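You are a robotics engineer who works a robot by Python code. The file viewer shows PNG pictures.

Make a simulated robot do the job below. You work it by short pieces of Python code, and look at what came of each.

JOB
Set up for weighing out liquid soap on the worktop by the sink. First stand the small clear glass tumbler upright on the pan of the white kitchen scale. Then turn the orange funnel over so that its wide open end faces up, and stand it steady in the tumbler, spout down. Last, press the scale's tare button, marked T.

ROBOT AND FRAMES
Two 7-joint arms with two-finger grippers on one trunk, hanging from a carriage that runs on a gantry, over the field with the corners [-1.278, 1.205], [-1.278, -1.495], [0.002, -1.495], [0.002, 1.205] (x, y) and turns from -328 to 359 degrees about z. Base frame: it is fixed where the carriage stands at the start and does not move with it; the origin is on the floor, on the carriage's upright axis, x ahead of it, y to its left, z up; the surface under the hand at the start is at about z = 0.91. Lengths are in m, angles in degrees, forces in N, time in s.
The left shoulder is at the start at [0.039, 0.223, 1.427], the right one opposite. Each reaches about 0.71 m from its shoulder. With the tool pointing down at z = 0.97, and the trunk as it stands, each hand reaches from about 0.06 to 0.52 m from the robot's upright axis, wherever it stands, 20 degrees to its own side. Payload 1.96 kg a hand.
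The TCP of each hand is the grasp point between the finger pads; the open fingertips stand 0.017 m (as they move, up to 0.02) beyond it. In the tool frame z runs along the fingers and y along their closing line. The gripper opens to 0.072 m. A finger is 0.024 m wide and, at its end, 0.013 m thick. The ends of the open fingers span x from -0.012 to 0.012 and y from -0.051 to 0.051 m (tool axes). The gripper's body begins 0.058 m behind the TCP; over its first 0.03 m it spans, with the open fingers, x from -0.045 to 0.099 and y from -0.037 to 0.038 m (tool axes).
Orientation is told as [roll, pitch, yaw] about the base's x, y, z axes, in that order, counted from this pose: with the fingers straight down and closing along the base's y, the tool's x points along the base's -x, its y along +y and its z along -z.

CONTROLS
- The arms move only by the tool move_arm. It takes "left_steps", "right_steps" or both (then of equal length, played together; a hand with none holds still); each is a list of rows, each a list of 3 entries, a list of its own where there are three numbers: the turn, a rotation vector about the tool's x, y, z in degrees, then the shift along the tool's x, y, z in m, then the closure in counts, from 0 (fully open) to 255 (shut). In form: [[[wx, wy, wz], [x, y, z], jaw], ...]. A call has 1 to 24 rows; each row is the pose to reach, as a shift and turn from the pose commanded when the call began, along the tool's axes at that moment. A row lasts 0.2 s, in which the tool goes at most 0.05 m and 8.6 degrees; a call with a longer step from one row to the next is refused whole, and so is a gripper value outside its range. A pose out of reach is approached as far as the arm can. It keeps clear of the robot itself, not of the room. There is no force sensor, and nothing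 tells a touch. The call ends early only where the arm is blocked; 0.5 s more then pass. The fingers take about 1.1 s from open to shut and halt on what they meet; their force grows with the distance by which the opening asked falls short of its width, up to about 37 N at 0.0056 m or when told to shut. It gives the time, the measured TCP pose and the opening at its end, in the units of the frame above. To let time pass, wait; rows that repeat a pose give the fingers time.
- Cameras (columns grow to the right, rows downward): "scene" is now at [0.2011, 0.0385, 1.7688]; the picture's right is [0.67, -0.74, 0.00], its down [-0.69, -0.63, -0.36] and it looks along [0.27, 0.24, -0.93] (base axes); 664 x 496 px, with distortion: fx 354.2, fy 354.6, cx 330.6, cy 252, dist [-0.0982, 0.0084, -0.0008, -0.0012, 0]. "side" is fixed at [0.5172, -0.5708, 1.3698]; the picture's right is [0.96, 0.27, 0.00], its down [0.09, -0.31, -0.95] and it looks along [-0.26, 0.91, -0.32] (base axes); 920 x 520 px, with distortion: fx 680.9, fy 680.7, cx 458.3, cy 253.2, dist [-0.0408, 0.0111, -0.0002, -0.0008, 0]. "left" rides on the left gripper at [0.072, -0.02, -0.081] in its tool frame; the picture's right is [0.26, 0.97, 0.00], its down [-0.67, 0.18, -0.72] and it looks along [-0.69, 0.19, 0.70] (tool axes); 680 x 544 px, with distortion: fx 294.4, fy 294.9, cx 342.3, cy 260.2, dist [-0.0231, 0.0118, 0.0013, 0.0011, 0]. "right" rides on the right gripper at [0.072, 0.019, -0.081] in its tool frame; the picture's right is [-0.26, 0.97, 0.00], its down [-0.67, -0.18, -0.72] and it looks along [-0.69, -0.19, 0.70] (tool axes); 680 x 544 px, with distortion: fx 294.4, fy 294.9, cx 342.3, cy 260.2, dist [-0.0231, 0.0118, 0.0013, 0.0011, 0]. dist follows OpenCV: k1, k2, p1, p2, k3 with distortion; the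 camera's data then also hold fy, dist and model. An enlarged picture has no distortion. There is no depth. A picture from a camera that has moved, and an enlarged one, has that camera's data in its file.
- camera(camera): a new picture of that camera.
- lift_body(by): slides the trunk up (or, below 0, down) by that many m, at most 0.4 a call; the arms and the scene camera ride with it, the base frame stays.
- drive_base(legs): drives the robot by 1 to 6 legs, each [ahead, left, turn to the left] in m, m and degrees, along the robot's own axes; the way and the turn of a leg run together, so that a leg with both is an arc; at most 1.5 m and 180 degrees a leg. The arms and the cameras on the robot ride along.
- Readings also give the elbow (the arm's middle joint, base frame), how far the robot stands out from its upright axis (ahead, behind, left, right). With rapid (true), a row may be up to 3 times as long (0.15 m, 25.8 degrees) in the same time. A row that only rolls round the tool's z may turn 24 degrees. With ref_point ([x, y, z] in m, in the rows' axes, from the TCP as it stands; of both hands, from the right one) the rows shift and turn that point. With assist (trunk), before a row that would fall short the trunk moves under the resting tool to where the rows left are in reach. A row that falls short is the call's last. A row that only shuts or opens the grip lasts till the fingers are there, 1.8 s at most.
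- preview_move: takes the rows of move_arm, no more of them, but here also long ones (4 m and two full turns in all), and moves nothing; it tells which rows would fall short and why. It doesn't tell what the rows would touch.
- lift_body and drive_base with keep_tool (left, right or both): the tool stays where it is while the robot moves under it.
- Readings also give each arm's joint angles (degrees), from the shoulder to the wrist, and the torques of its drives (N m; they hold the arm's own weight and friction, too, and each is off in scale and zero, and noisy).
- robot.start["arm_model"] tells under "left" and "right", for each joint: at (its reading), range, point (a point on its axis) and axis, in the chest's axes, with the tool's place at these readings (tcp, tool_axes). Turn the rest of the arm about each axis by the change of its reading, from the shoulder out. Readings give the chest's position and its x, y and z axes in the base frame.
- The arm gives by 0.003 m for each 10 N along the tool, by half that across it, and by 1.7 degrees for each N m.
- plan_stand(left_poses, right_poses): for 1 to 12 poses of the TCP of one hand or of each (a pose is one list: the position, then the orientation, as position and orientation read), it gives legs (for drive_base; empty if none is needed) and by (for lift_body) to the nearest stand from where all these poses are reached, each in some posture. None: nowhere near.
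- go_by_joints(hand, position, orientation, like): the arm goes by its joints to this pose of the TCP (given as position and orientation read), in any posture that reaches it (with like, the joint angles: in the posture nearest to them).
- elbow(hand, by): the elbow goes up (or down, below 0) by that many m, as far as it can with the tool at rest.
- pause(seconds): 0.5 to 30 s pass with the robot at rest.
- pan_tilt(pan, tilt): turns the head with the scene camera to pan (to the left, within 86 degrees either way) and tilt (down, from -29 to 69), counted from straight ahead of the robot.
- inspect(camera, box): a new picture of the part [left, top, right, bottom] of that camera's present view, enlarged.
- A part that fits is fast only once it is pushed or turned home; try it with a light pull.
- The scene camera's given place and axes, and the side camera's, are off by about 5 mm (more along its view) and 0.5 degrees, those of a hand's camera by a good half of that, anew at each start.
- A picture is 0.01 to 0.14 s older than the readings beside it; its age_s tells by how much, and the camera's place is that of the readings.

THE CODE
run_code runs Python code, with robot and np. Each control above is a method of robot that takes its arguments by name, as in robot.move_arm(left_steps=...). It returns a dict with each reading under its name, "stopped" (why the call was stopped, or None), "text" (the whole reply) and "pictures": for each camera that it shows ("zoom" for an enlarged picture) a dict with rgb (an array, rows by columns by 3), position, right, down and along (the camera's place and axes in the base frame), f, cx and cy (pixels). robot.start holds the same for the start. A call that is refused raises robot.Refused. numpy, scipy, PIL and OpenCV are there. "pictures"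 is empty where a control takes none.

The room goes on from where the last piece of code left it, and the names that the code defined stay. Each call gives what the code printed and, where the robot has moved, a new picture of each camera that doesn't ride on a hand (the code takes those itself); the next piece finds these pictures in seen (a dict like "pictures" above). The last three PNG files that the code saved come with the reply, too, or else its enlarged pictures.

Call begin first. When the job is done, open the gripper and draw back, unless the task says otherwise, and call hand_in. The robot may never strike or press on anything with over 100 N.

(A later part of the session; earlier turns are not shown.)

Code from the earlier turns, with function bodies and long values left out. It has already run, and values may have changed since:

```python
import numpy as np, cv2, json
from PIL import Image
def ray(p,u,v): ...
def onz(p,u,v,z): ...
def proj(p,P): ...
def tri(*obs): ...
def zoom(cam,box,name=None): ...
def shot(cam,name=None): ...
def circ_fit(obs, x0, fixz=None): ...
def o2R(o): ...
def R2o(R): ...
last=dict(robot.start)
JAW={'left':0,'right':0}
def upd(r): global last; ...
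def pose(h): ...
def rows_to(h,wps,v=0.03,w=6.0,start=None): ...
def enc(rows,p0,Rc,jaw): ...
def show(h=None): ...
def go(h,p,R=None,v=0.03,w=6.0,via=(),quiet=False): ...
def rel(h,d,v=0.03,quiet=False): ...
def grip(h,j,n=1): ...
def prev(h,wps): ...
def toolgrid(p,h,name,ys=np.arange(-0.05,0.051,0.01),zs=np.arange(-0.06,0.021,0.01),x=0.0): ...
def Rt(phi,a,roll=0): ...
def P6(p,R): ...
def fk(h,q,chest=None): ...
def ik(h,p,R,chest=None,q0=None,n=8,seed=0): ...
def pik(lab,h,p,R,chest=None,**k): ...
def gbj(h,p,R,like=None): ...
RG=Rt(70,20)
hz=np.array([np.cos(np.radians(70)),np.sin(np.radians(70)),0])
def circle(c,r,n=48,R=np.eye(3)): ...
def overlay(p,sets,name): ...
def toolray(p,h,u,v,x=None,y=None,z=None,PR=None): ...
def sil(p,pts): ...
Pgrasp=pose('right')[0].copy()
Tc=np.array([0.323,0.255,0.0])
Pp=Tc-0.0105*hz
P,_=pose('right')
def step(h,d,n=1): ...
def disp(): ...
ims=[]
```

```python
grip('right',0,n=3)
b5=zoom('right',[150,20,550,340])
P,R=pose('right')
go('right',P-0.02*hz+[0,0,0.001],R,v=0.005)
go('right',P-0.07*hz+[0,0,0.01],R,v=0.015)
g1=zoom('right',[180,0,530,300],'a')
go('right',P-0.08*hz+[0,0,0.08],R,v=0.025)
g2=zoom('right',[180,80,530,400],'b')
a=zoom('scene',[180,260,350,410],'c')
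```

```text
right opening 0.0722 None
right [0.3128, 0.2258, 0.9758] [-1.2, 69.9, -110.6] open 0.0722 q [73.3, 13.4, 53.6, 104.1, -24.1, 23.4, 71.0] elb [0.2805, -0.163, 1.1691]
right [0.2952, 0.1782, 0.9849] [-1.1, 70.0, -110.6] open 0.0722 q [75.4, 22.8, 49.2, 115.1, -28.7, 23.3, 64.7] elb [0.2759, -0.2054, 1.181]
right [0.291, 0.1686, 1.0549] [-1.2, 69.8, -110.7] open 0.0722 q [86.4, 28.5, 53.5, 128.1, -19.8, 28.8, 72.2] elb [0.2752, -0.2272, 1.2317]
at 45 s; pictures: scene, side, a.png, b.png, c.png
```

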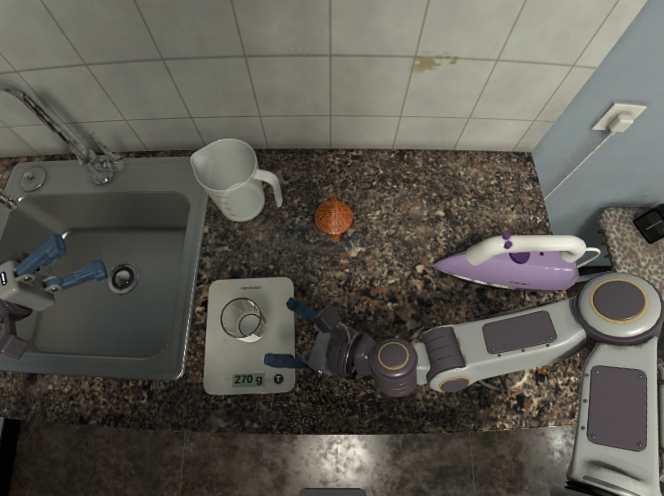

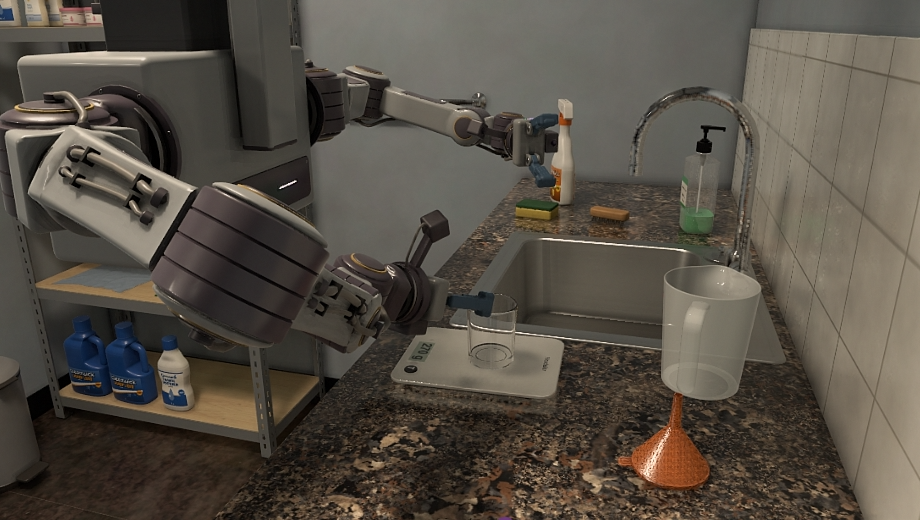

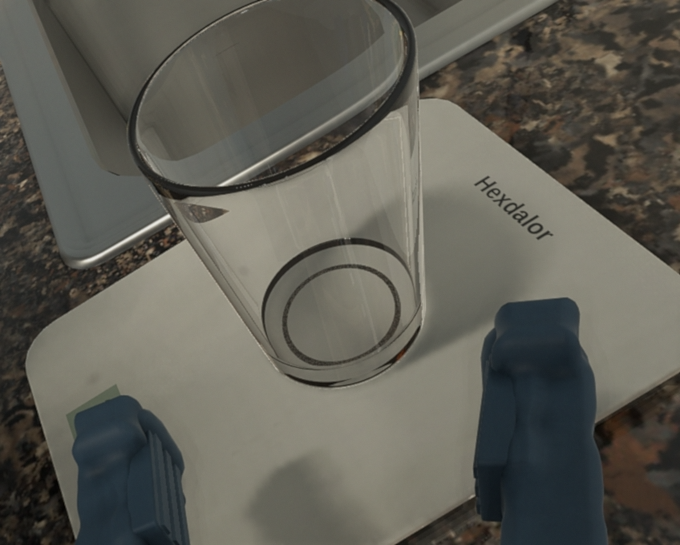

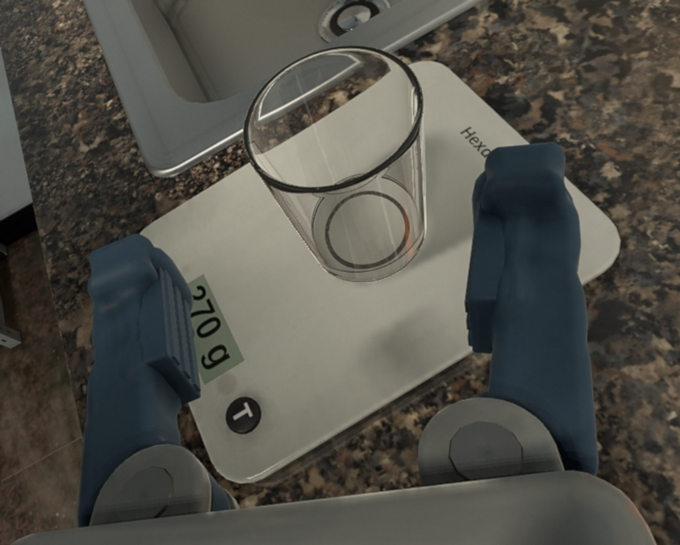

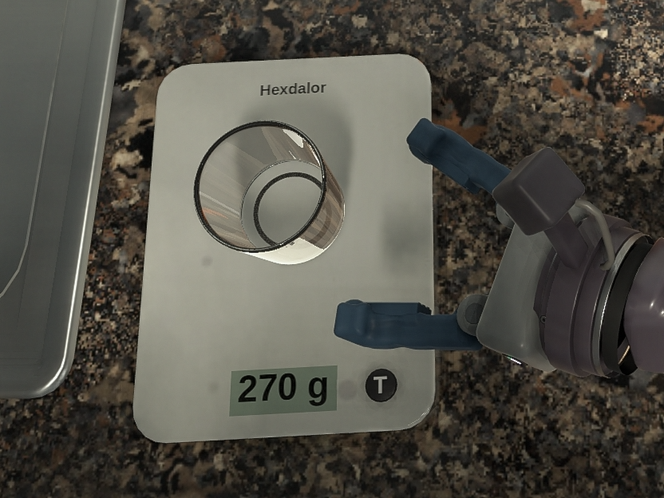

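```python
print('glass',circ_fit([(g1,[(127,140),(140,92),(185,38),(250,2),(150,185),(200,198),(270,187),(340,153),(400,97),(418,40)]),(g2,[(244,135),(262,87),(305,56),(350,45),(400,58),(424,105),(405,152),(365,180),(310,194),(265,180)])],[0.32,0.255,1.01,0.035]))
print('glass scene',circ_fit([(a,[(194,195),(212,142),(265,120),(310,137),(327,178),(305,232),(255,252),(212,235)])],[0.32,0.255,1.01,0.035],fixz=1.011))
print('T hand',onz(g2,242,413,0.929),'T scene',onz(a,381,384,0.929))
F=np.array([0.565,0.095,0.982])
iron=np.array([[0.45,-0.11,0.93],[0.45,-0.16,0.97],[0.45,-0.19,1.04],[0.45,-0.21,1.06],[0.45,-0.26,1.06],[0.45,-0.32,1.06],[0.40,-0.26,0.98],[0.50,-0.26,0.98]])
def segd(a_,b_,X):
    d=b_-a_;t=np.clip((X-a_)@d/(d@d),0,1);return np.linalg.norm(X-(a_+t[:,None]*d),axis=1).min()
for ch in ([0,0.1,1.26,30],[0,0.1,1.26,45],[0,0.1,1.32,45],[0,0.0,1.32,45],[0,0.05,1.32,60]):
  for phi in (80,90):
    R=Rt(phi,15);h_=np.array([np.cos(np.radians(phi)),np.sin(np.radians(phi)),0])
    for lab,pp in (('g',F-0.006*R[:,2]),('pre',F-0.05*h_)):
        o=ik('right',pp,R,ch,q0=[80,45,45,90,-20,-30,70],n=1)
        if o:
            mg,q,e=o[0];pts=fk('right',q,ch)[2]
            print(ch,phi,lab,'m%.0f'%mg,np.round(q).astype(int).tolist(),np.round(e,2),'iron %.3f'%min(segd(pts[3],pts[4],iron),segd(pts[4],pp,iron)))
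        else: print(ch,phi,lab,'none')
```

```text
glass (array([0.3232, 0.2553, 1.013 , 0.035 ]), np.float64(0.001046149098760614))
glass scene (array([0.3282, 0.2524, 1.011 , 0.0349]), np.float64(0.0008482137891519248))
T hand [0.2267 0.1993 0.929 ] T scene [0.2315 0.1954 0.929 ]
[0, 0.1, 1.26, 30] 80 g m54 [69, 62, 62, 74, -30, -34, 82] [ 0.37 -0.2   1.2 ] iron 0.066
[0, 0.1, 1.26, 30] 80 pre m49 [69, 68, 59, 75, -35, -38, 83] [ 0.36 -0.22  1.2 ] iron 0.034
[0, 0.1, 1.26, 30] 90 g m56 [66, 58, 68, 63, -28, -50, 82] [ 0.37 -0.18  1.18] iron 0.074
[0, 0.1, 1.26, 30] 90 pre m51 [63, 62, 69, 60, -33, -55, 85] [ 0.36 -0.2   1.18] iron 0.048
[0, 0.1, 1.26, 45] 80 g m31 [84, 79, 29, 82, -53, -27, 89] [ 0.41 -0.16  1.23] iron 0.071
[0, 0.1, 1.26, 45] 80 pre m30 [72, 85, 40, 82, -54, -34, 88] [ 0.39 -0.19  1.23] iron 0.036
[0, 0.1, 1.26, 45] 90 g m36 [63, 78, 57, 73, -48, -44, 89] [ 0.41 -0.16  1.21] iron 0.080
[0, 0.1, 1.26, 45] 90 pre m33 [39, 81, 80, 69, -51, -51, 90] [ 0.39 -0.18  1.2 ] iron 0.053
[0, 0.1, 1.32, 45] 80 g m32 [37, 71, 77, 67, -52, -33, 87] [ 0.4  -0.15  1.23] iron 0.073
[0, 0.1, 1.32, 45] 80 pre m25 [27, 73, 82, 63, -59, -37, 91] [ 0.39 -0.17  1.23] iron 0.035
[0, 0.1, 1.32, 45] 90 g m25 [36, 64, 77, 50, -59, -48, 96] [ 0.4  -0.13  1.2 ] iron 0.081
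[0, 0.1, 1.32, 45] 90 pre m33 [19, 66, 102, 49, -51, -59, 90] [ 0.38 -0.16  1.2 ] iron 0.053
[0, 0.0, 1.32, 45] 80 g m39 [55, 61, 62, 69, -45, -21, 87] [ 0.42 -0.2   1.22] iron 0.069
[0, 0.0, 1.32, 45] 80 pre m37 [48, 67, 68, 72, -47, -25, 84] [ 0.41 -0.23  1.23] iron 0.040
[0, 0.0, 1.32, 45] 90 g m43 [50, 58, 73, 58, -41, -38, 86] [ 0.41 -0.19  1.21] iron 0.079
[0, 0.0, 1.32, 45] 90 pre m39 [44, 62, 76, 58, -45, -43, 87] [ 0.41 -0.22  1.21] iron 0.054
[0, 0.05, 1.32, 60] 80 g m19 [10, 78, 91, 72, -65, -22, 91] [ 0.44 -0.14  1.24] iron 0.075
[0, 0.05, 1.32, 60] 80 pre m12 [-9, 77, 104, 68, -72, -26, 94] [ 0.43 -0.16  1.24] iron 0.040
[0, 0.05, 1.32, 60] 90 g m20 [5, 74, 102, 61, -64, -39, 94] [ 0.43 -0.14  1.22] iron 0.086
[0, 0.05, 1.32, 60] 90 pre m15 [-11, 71, 119, 52, -69, -46, 99] [ 0.41 -0.15  1.21] iron 0.057
at 45 s; pictures: none, as the robot has not moved
```

```python
GL=np.array([0.3235,0.2550,1.0115])
F2=np.array([0.41,0.07,0.982])
for ch in ([0,0.1,1.262,0],[0,0.2,1.262,0]):
  for lab,pp,R in (('g60/50',F,Rt(60,50)),('g55/45',F,Rt(55,45)),('rel0/50',F2,Rt(0,50)),('rel-5/45',F2,Rt(-5,45)),('side',F2,Rt(65,15)),('flip',[0.38,0.10,1.13],Rt(70,-15,180))):
        o=ik('right',np.array(pp)-0.006*R[:,2],R,ch,q0=[80,45,45,90,-20,-30,70 if lab!='flip' else -110],n=1)
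        if o:
            mg,q,e=o[0];pts=fk('right',q,ch)[2]
            print(ch,lab,'m%.0f'%mg,np.round(q).astype(int).tolist(),np.round(e,2),'iron %.3f'%min(segd(pts[3],pts[4],iron),segd(pts[4],np.array(pp),iron)))
        else: print(ch,lab,'none')
```

```text
[0, 0.1, 1.262, 0] g60/50 m30 [87, 7, 64, 50, 26, -20, 89] [ 0.3  -0.13  1.24] iron 0.201
[0, 0.1, 1.262, 0] g55/45 m36 [85, 13, 69, 57, 23, -11, 90] [ 0.3  -0.15  1.23] iron 0.184
[0, 0.1, 1.262, 0] rel0/50 m23 [34, 17, 113, 110, -18, 92, 50] [ 0.19 -0.17  1.05] iron 0.192
[0, 0.1, 1.262, 0] rel-5/45 m20 [47, 18, 93, 108, -34, 95, 56] [ 0.23 -0.18  1.09] iron 0.192
[0, 0.1, 1.262, 0] side m43 [74, 41, 55, 101, -26, -4, 69] [ 0.24 -0.28  1.19] iron 0.145
[0, 0.1, 1.262, 0] flip m32 [71, 44, 63, 112, -44, -12, -114] [ 0.23 -0.28  1.18] iron 0.182
[0, 0.2, 1.262, 0] g60/50 m46 [89, 23, 62, 58, 24, -24, 83] [ 0.29 -0.1   1.25] iron 0.210
[0, 0.2, 1.262, 0] g55/45 m51 [88, 28, 64, 65, 19, -17, 86] [ 0.28 -0.12  1.24] iron 0.193
[0, 0.2, 1.262, 0] rel0/50 m0 [80, 32, 82, 117, 77, 53, 172] [ 0.27 -0.14  1.22] iron 0.192
[0, 0.2, 1.262, 0] rel-5/45 m22 [30, 36, 112, 122, -30, 86, 46] [ 0.16 -0.16  1.07] iron 0.192
[0, 0.2, 1.262, 0] side m44 [77, 57, 52, 100, -26, -20, 68] [ 0.19 -0.23  1.21] iron 0.154
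[0, 0.2, 1.262, 0] flip m31 [72, 62, 63, 113, -43, -28, -109] [ 0.17 -0.24  1.21] iron 0.200
at 45 s; pictures: none, as the robot has not moved
```

```python
RF=Rt(60,45);zf=RF[:,2]
F=np.array([0.565,0.096,0.984])
P,R=pose('right')
JAW['right']=90
go('right',F-0.10*zf,RF,v=0.03,via=[([0.36,0.10,1.09],Rt(65,32))])
f1=zoom('right',[180,80,530,400],'a')
go('right',F-0.06*zf,RF,v=0.02)
f2=zoom('right',[180,80,530,400],'b')
f3=zoom('side',[560,330,760,500],'c')
```

```text
right [0.5295, 0.0363, 1.0558] [0.1, 45.2, -119.9] open 0.0467 q [105.8, 25.8, 50.5, 81.2, 12.2, -16.2, 100.5] elb [0.2789, -0.2185, 1.3113]
right [0.545, 0.0587, 1.0277] [0.4, 44.9, -119.5] open 0.0467 q [99.8, 19.0, 50.9, 71.8, 10.7, -16.8, 100.5] elb [0.2917, -0.1834, 1.2897]
at 48 s; pictures: scene, side, a.png, b.png, c.png
```

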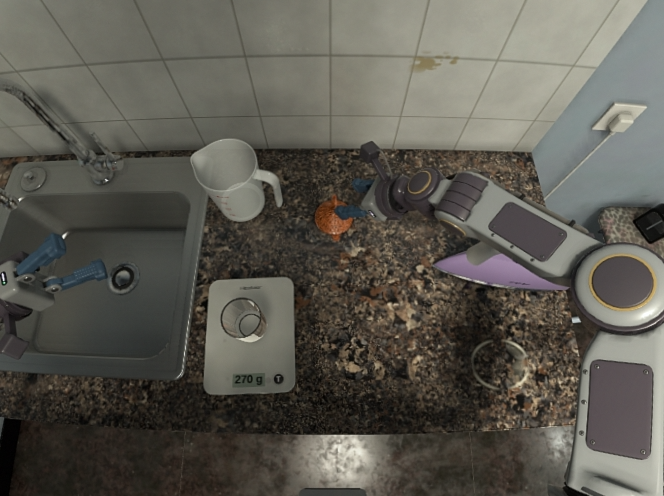

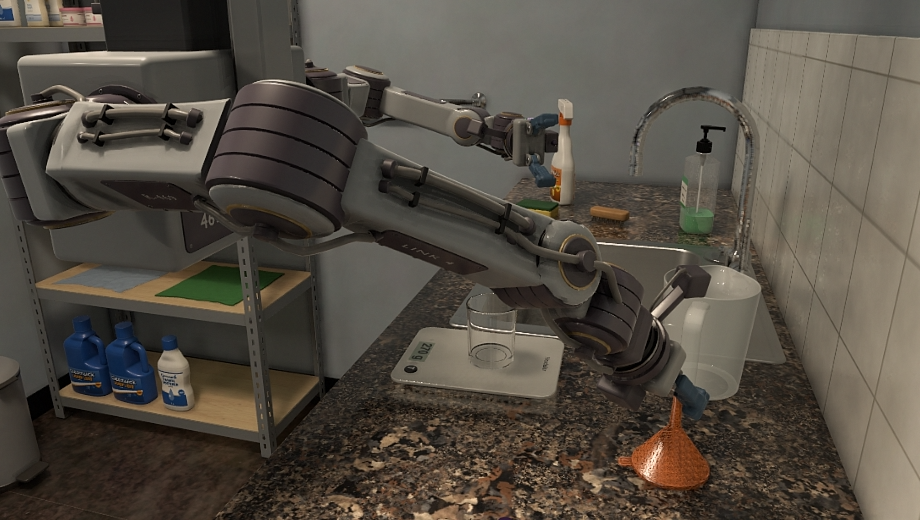

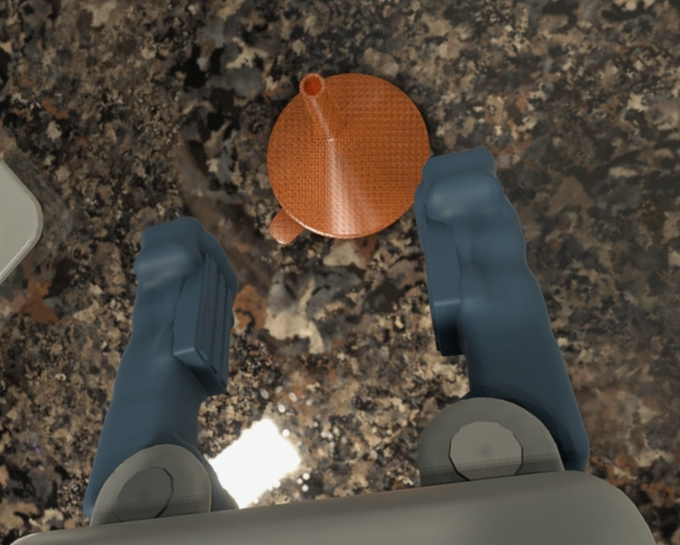

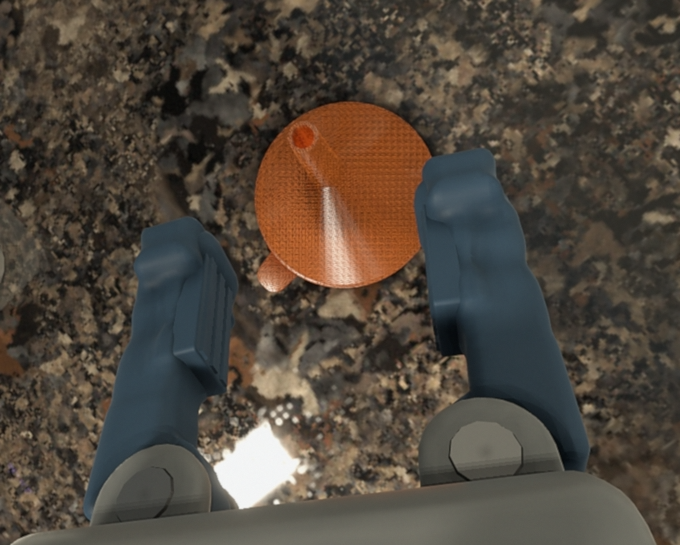

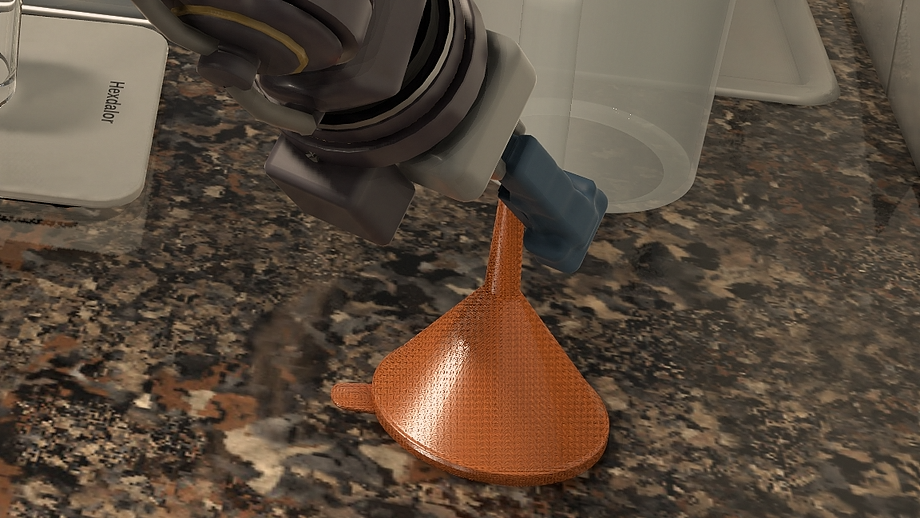

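```python
print('tip',onz(f1,312.5,84,0.9995),onz(f2,303.5,136.5,0.9995),tri((f1,312.5,84),(f2,303.5,136.5)))
print('rim',circ_fit([(f1,[(267,160),(350,73),(429,150),(345,238),(290,215),(400,218),(405,95)])],[0.565,0.096,0.913,0.04],fixz=0.913))
print('rim',circ_fit([(f2,[(255,195),(348,101),(345,287),(285,262),(410,122),(280,130),(405,265)])],[0.565,0.096,0.913,0.04],fixz=0.913))
for uv in [(262,286),(269,292),(258,274),(279,291),(271,253),(295,277)]: print('tab',uv,onz(f2,*uv,0.912))
for uv in [(331,392),(335,383),(373,383),(338,409),(376,413)]: print('tab side',uv,onz(f3,*uv,0.912))
```

```text
tip [0.5646 0.0967 0.9995] [0.5645 0.0968 0.9995] (array([0.5646, 0.0966, 0.9997]), [0.0001, 0.0001])
rim (array([0.5643, 0.0966, 0.913 , 0.0413]), np.float64(0.0005677990443794592))
rim (array([0.5653, 0.0975, 0.913 , 0.0415]), np.float64(0.0007247462168761126))
tab (262, 286) [0.5091 0.0918 0.912 ]
tab (269, 292) [0.5098 0.0875 0.912 ]
tab (258, 274) [0.5113 0.0973 0.912 ]
tab (279, 291) [0.5137 0.0847 0.912 ]
tab (271, 253) [0.5224 0.1005 0.912 ]
tab (295, 277) [0.5237 0.0846 0.912 ]
tab side (331, 392) [0.5138 0.0891 0.912 ]
tab side (335, 383) [0.5149 0.0951 0.912 ]
tab side (373, 383) [0.5285 0.099  0.912 ]
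tab side (338, 409) [0.5168 0.0795 0.912 ]
tab side (376, 413) [0.5302 0.0808 0.912 ]
at 48 s; pictures: none, as the robot has not moved
```

```python
F=np.array([0.5644,0.0968,0.982])
go('right',F-0.025*zf,RF,v=0.015)
go('right',F-0.009*zf,RF,v=0.008)
grip('right',180)
f4=zoom('right',[220,100,480,320],'a')
grip('right',236,n=3)
f5=zoom('right',[220,100,480,320],'b')
f6=zoom('side',[600,350,760,500],'c')
PF=pose('right')[0].copy();show('right')
```

```text
right [0.5551, 0.0818, 0.9975] [-0.3, 45.1, -120.3] open 0.0467 q [93.4, 12.6, 51.4, 61.8, 9.1, -18.0, 100.7] elb [0.2972, -0.1595, 1.2589]
right [0.5614, 0.0918, 0.9885] [-0.3, 45.1, -120.3] open 0.0467 q [91.0, 9.4, 51.5, 56.3, 8.9, -19.7, 100.8] elb [0.3033, -0.1418, 1.2502]
right opening 0.0208 None
right opening 0.0124 None
right [0.5615, 0.0917, 0.9884] [-0.3, 45.1, -120.3] open 0.0124 q [90.9, 9.4, 51.5, 56.2, 8.8, -19.7, 100.8] elb [0.3033, -0.1418, 1.2502]
at 53 s; pictures: scene, side, a.png, b.png, c.png
```

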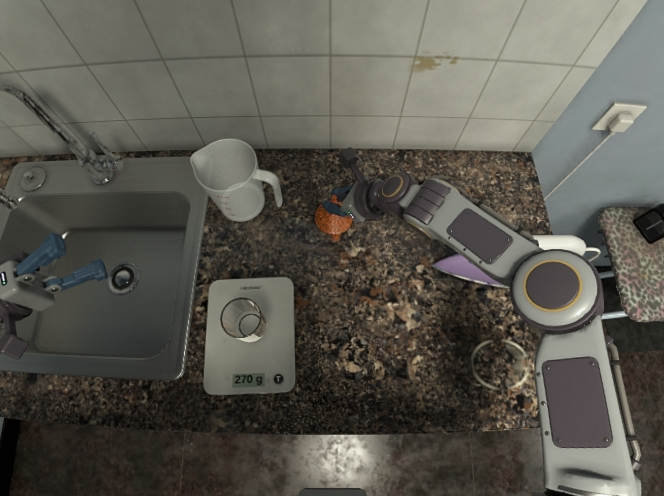

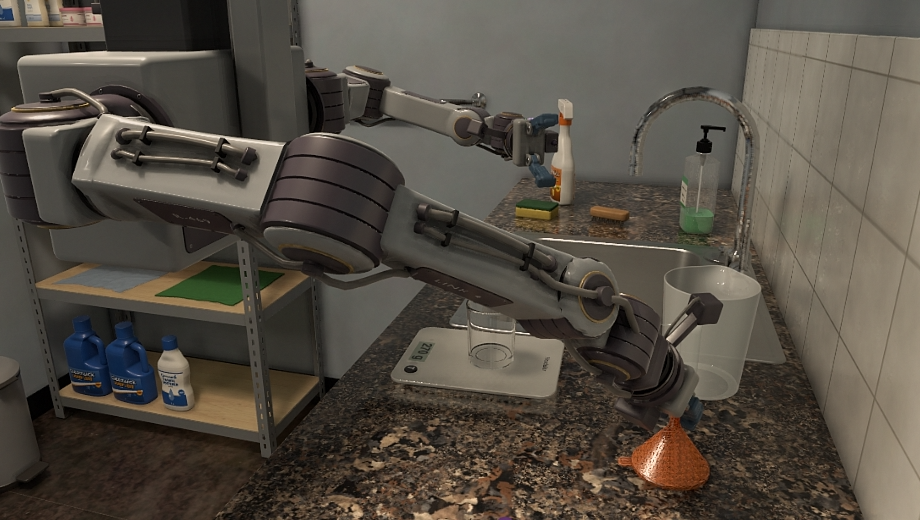

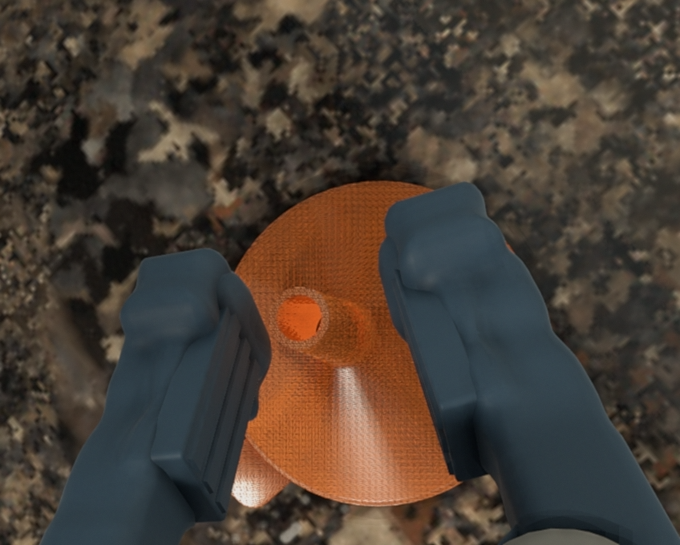

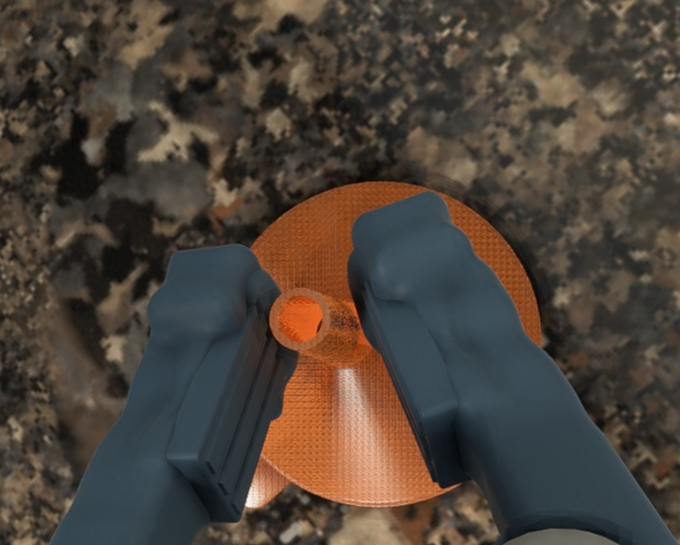

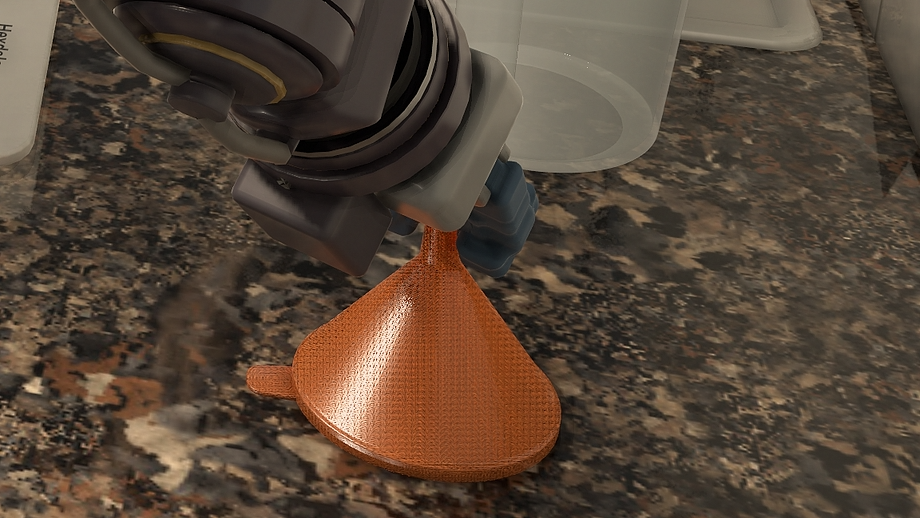

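```python
go('right',PF+[0,0,0.03],RF,v=0.008)
f7=zoom('right',[220,100,480,320],'a')
RF2=Rt(2,45);F2=np.array([0.44,0.075,0.982])
PF2=F2-0.009*RF2[:,2]
prev('right',[(PF2+[0,0,0.03],RF2),(PF2,RF2),(PF2-0.07*RF2[:,2],RF2)])
```

```text
right [0.5612, 0.0922, 1.0181] [0.1, 44.8, -120.2] open 0.0124 q [95.8, 10.8, 52.2, 60.5, 11.6, -19.6, 102.2] elb [0.3002, -0.1478, 1.2713]
every row is in reach
at 54 s; pictures: scene, side, a.png
```

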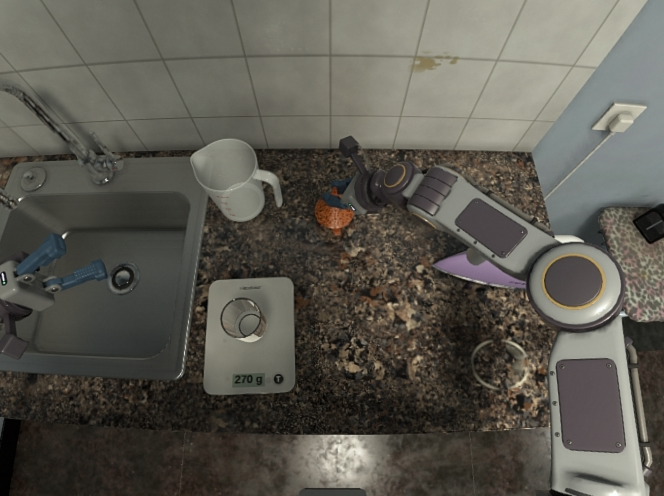

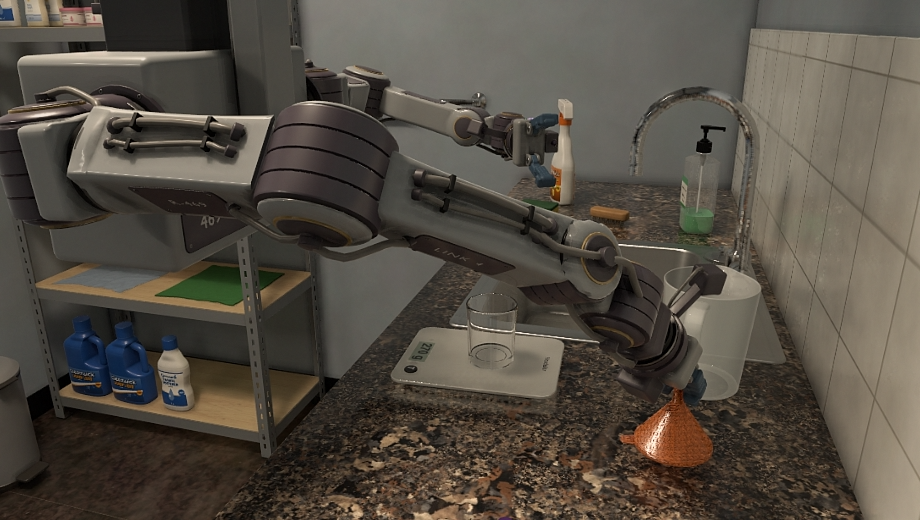

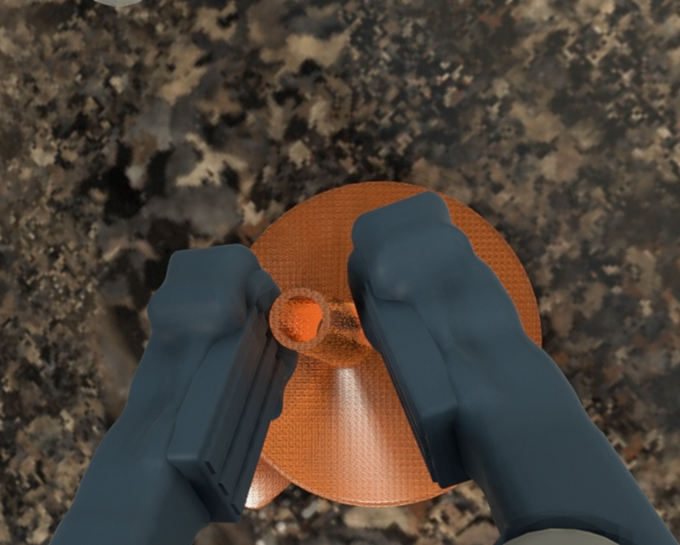

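```python
go('right',PF2+[0,0,0.03],RF2,v=0.02,w=5)
go('right',[PF2[0],PF2[1],PF[2]+0.006],RF2,v=0.008)
go('right',[PF2[0],PF2[1],PF[2]+0.0005],RF2,v=0.003)
f8=zoom('right',[220,100,480,320],'a')
f9=zoom('side',[470,360,670,510],'b')
```

```text
right [0.4326, 0.0731, 1.0196] [0.1, 44.8, -177.8] open 0.0124 q [33.5, 4.1, 142.5, 103.2, 71.1, 92.6, 107.1] elb [0.1996, -0.1235, 1.054]
right [0.4348, 0.0743, 0.9931] [0.1, 45.4, -177.6] open 0.0124 q [41.3, 11.8, 127.0, 100.8, 64.1, 84.8, 116.3] elb [0.223, -0.1519, 1.0784]
right [0.4328, 0.0759, 0.9904] [0.2, 44.9, -178.2] open 0.0124 q [41.1, 11.6, 126.7, 100.2, 63.8, 84.8, 116.5] elb [0.2213, -0.1516, 1.0749]
at 61 s; pictures: scene, side, a.png, b.png
```

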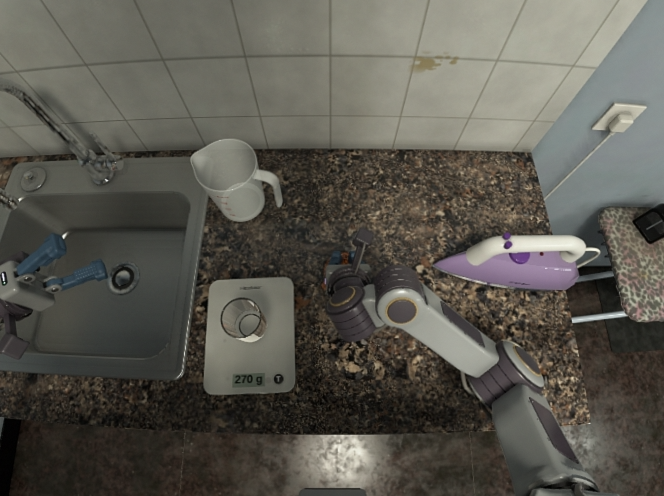

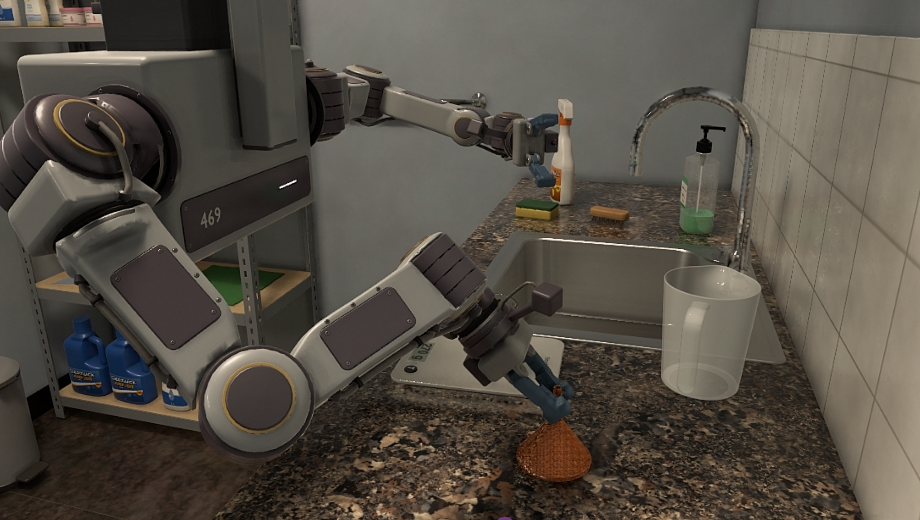

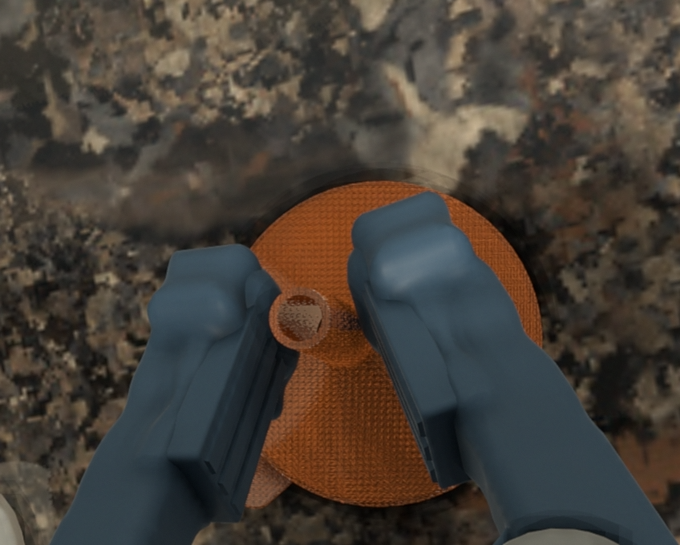

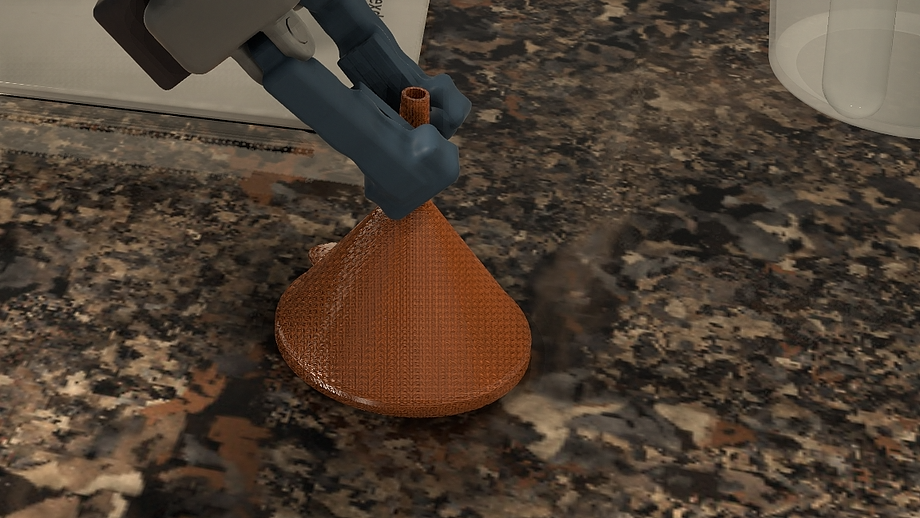

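```python
print(step('right',[0,0,-0.0017],2))
grip('right',90,n=2)
P,R=pose('right')
go('right',P-0.035*R[:,2],R,v=0.01)
go('right',P+[-0.025,0,0.075],R,v=0.02)
f10=zoom('right',[180,80,530,400],'a')
r=upd(robot.elbow(hand='right',by=0.08));print(r['stopped']);show('right')
```

```text
[0.4332, 0.0753, 0.989]
right opening 0.047 None
right [0.4094, 0.0742, 1.0129] [-0.2, 45.0, -178.5] open 0.047 q [29.0, 5.4, 140.0, 108.8, 66.1, 95.7, 104.7] elb [0.184, -0.1247, 1.0426]
right [0.4068, 0.0778, 1.0643] [-0.2, 45.0, -178.4] open 0.047 q [25.1, -2.4, 147.4, 115.2, 52.0, 104.3, 80.4] elb [0.1685, -0.0924, 1.0388]
None
right [0.4066, 0.078, 1.0641] [-0.1, 45.0, -178.4] open 0.047 q [53.4, 16.2, 97.5, 115.5, -49.6, 103.9, 33.1] elb [0.2461, -0.1677, 1.1091]
at 67 s; pictures: scene, side, a.png
```

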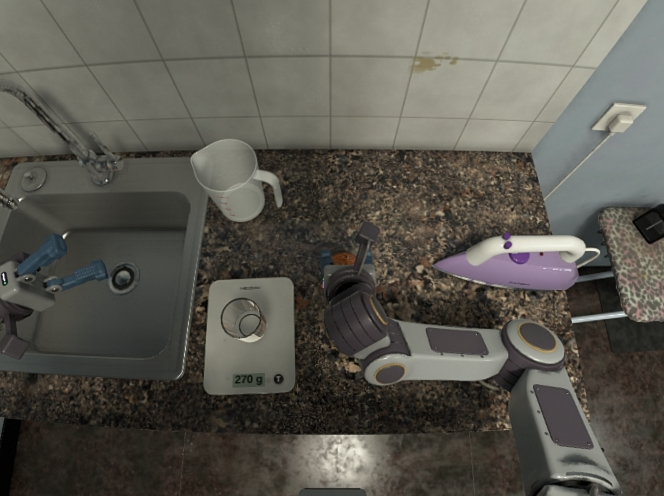

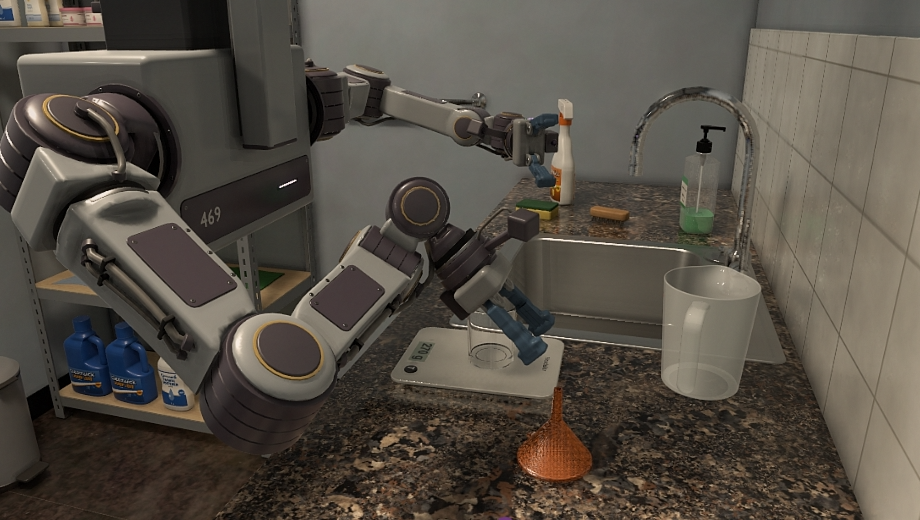

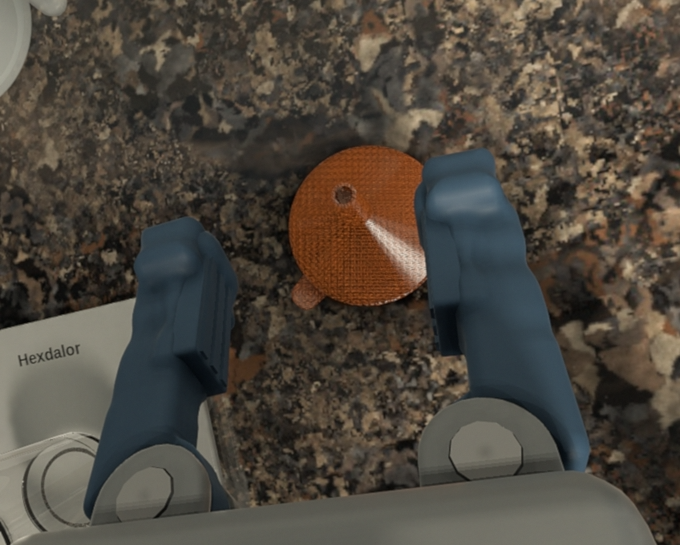

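```python
tip=onz(f10,344.5,194.5,0.9995);print('tip',tip,'tab',onz(f10,298,303,0.912))
F2=np.array([tip[0],tip[1],0.982])
PHI=57;RS=Rt(PHI,15);hs=np.array([np.cos(np.radians(PHI)),np.sin(np.radians(PHI)),0])
go('right',[0.41,0.05,1.08],Rt(30,35),v=0.02,w=5)
r=upd(robot.elbow(hand='right',by=0.05));show('right')
go('right',F2-0.065*hs+[0,0,0.08],RS,v=0.02,w=5)
```

```text
tip [0.4393 0.0771 0.9995] tab [0.4056 0.1203 0.912 ]
right [0.4115, 0.0498, 1.0796] [-0.5, 54.2, -152.4] open 0.047 q [9.8, -9.1, 146.8, 126.6, -53.8, 82.4, -51.4] elb [0.1064, -0.0661, 1.0124]
right [0.4113, 0.0501, 1.0798] [-0.5, 54.3, -152.4] open 0.047 q [14.5, -9.3, 143.1, 124.8, -75.3, 82.8, -67.9] elb [0.1246, -0.0642, 1.0214]
right [0.4113, 0.0501, 1.0796] [-0.5, 54.3, -152.4] open 0.047 q [14.6, -9.2, 143.1, 124.7, -75.3, 82.9, -67.9] elb [0.1266, -0.0607, 1.0234]
at 71 s; pictures: scene, side
```

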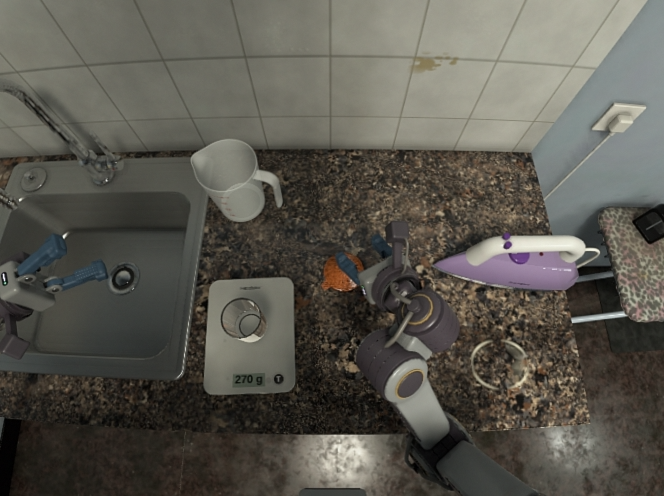

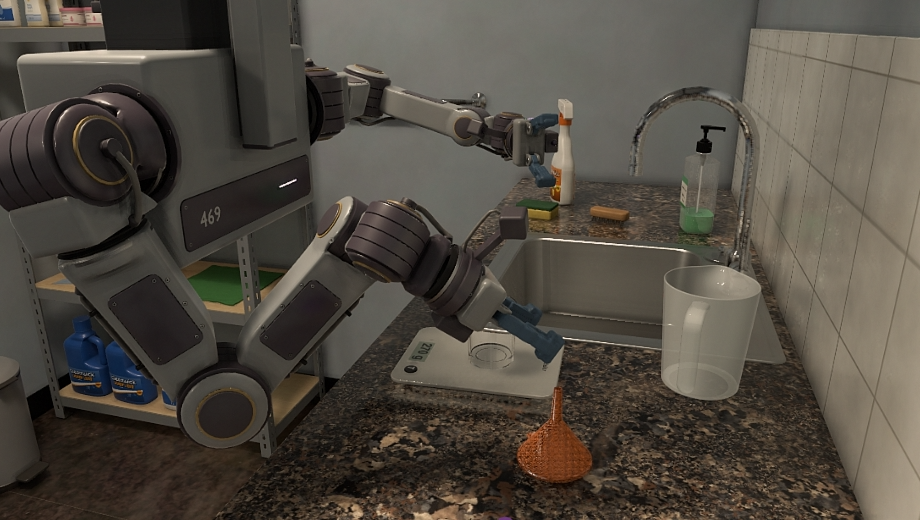

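```python
print(last['text'][:700])
r=upd(robot.lift_body(by=0.13));print(r['stopped'],r['chest position'])
pp=F2-0.065*hs+[0,0,0.21]
pik('t','right',pp,RS,n=3,q0=[80,50,45,110,-25,0,68])
gbj('right',pp,RS,[85,50,45,120,-25,10,65])
```

```text
clock: 70.6
left_position: [0.3591, 0.4416, 1.1902]
left_orientation: [-90.2, 0.0, 30.0]
left_opening: 0.0722
left_joint angles: [90.4, 102.8, 73.4, 106.7, -8.8, -56.5, -8.2]
left_joint torques: [3.87, 0.94, 8.84, 0.12, -1.04, -0.08, -0.06]
left_elbow: [0.0045, 0.5849, 1.2539]
right_position: [0.4113, 0.0501, 1.0796]
right_orientation: [-0.5, 54.3, -152.4]
right_opening: 0.047
right_joint angles: [14.6, -9.2, 143.1, 124.7, -75.3, 82.9, -67.9]
right_joint torques: [8.77, -2.76, 0.21, 4.86, 1.06, -0.3, 0.12]
right_elbow: [0.1266, -0.0607, 1.0234]
right hand out of reach, approached as far as the arm can: row 1 (row 1: the arm can't take that pose from this posture; short by 0.004 m and 4.0 deg
None [-0.0017, 0.1021, 1.391]
t 
    m24 [93, 54, 47, 120, -24, 6, 74] elb [ 0.21 -0.32  1.38]
stopped None
right [0.4053, 0.0234, 1.192] [0.4, 75.1, -122.5] open 0.047 q [86.8, 56.2, 53.9, 118.9, -20.2, 4.9, 71.3] elb [0.1997, -0.3243, 1.3703]
at 75 s; pictures: scene, side
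```

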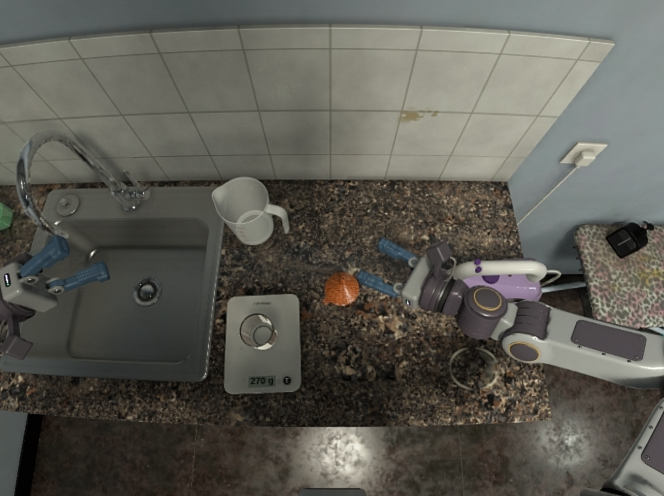

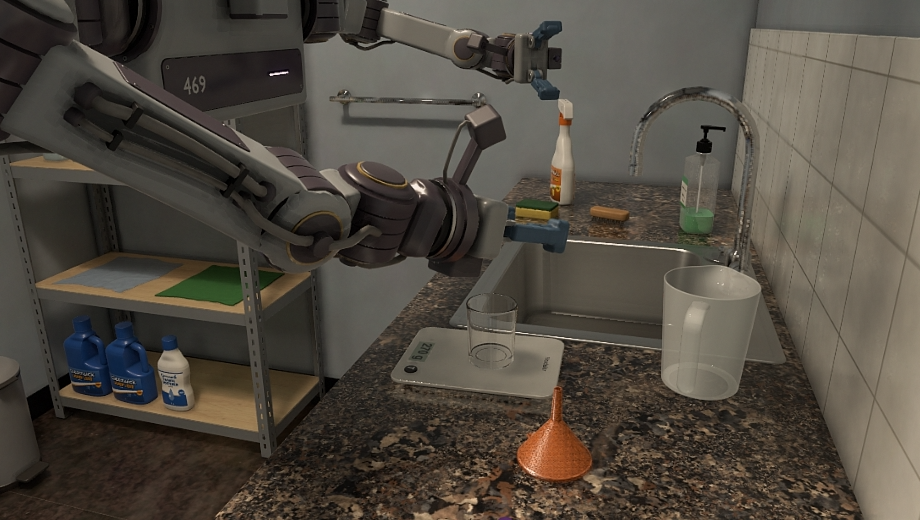

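```python
def go(h,p,R=None,v=0.03,w=6.0,via=(),quiet=False):
    p0,Rc=pose(h)
    rows=rows_to(h,list(via)+[(p,R)],v,w)
    while rows:
        ch,rows=rows[:24],rows[24:]
        r=upd(robot.move_arm(**{h+'_steps':enc(ch,p0,Rc,JAW[h])}))
        if r['stopped'] or 'out of reach' in r['text']:
            show(h); raise RuntimeError(str(r['stopped'])+' | '+' '.join(l for l in r['text'].split('\n') if 'reach' in l))
        p0,Rc=ch[-1]
    if not quiet: show(h)
    return True
r=upd(robot.lift_body(by=-0.125));print(r['stopped'],r['chest position']);show('right')
go('right',F2-0.06*hs+[0,0,0.004],RS,v=0.018)
s1=zoom('right',[200,20,520,300],'a')
s2=zoom('side',[440,360,640,500],'b')
```

```text
None [-0.0002, 0.1013, 1.2665]
right [0.4048, 0.0225, 1.0671] [0.2, 74.9, -122.4] open 0.047 q [88.9, 56.1, 52.3, 119.6, -20.4, 5.4, 72.2] elb [0.2011, -0.3258, 1.2468]
right [0.4073, 0.0279, 0.9863] [0.3, 74.9, -122.8] open 0.047 q [74.5, 46.9, 50.7, 105.4, -32.3, 1.8, 67.4] elb [0.2221, -0.2976, 1.1992]
at 79 s; pictures: scene, side, a.png, b.png
```

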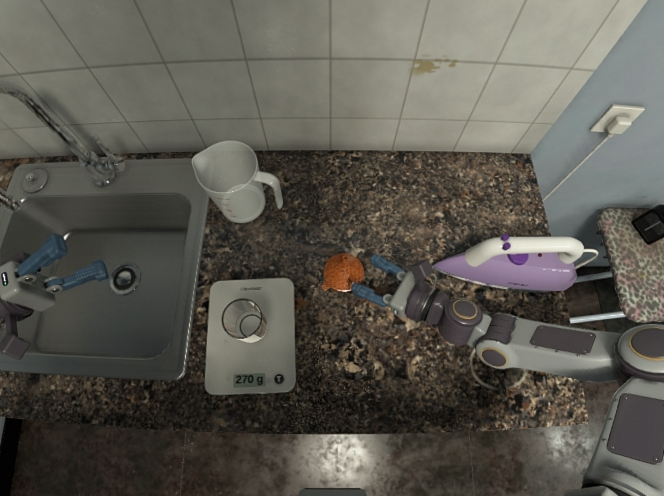

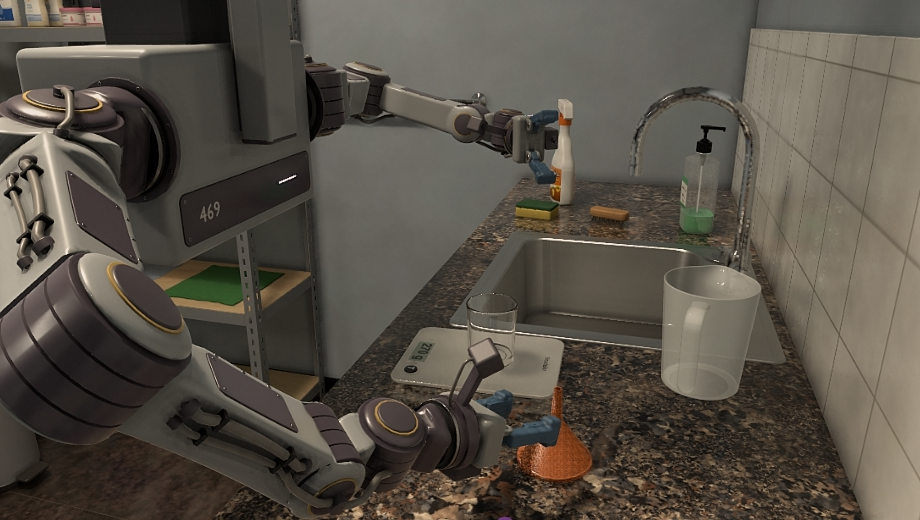

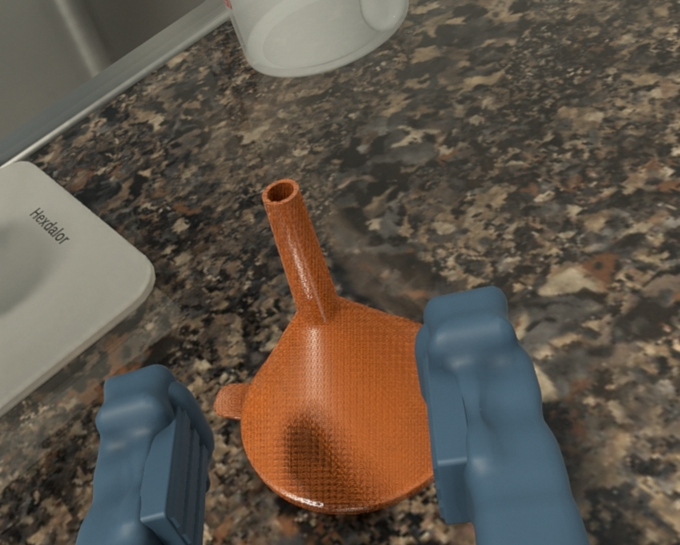

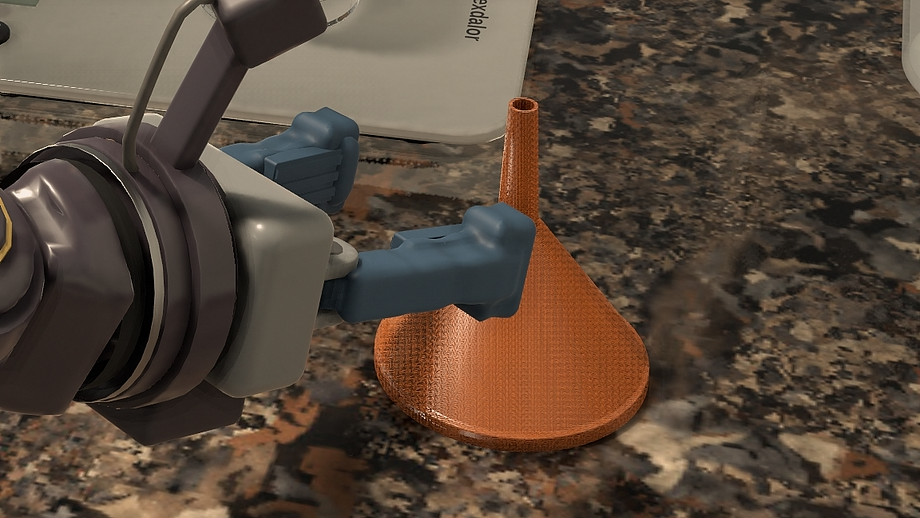

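```python
t2,e=tri((s1,281,190.5),(f10,344.5,194.5));print(t2,e,onz(s1,281,190.5,0.9997))
t3=onz(s1,281,190.5,0.9997)
F2=np.array([(t2[0]+t3[0])/2-0.0004,(t2[1]+t3[1])/2+0.0003,0.981])
zs_=RS[:,2]
go('right',F2-0.03*zs_,RS,v=0.012)
go('right',F2-0.009*zs_,RS,v=0.007)
grip('right',180)
s3=zoom('right',[220,100,480,320],'a')
grip('right',238,n=3)
s4=zoom('right',[220,100,480,320],'b')
PS,RSm=pose('right');show('right')
s5=zoom('side',[480,370,630,490],'c')
```

```text
[0.4394 0.0771 0.9989] [0.0, 0.0] [0.4389 0.076  0.9997]
right [0.4228, 0.0518, 0.9884] [-0.8, 75.3, -124.1] open 0.047 q [74.3, 41.7, 53.0, 101.5, -31.1, 3.8, 70.5] elb [0.2369, -0.2763, 1.1943]
right [0.4331, 0.0685, 0.9836] [0.2, 74.9, -122.9] open 0.047 q [73.4, 37.5, 54.2, 97.6, -30.2, 4.9, 72.1] elb [0.2454, -0.2584, 1.1904]
right opening 0.0206 None
right opening 0.0122 None
right [0.432, 0.0685, 0.9835] [0.2, 74.9, -122.9] open 0.0122 q [73.4, 37.3, 54.3, 97.4, -30.2, 4.8, 72.2] elb [0.2454, -0.2584, 1.1904]
at 84 s; pictures: scene, side, a.png, b.png, c.png
```

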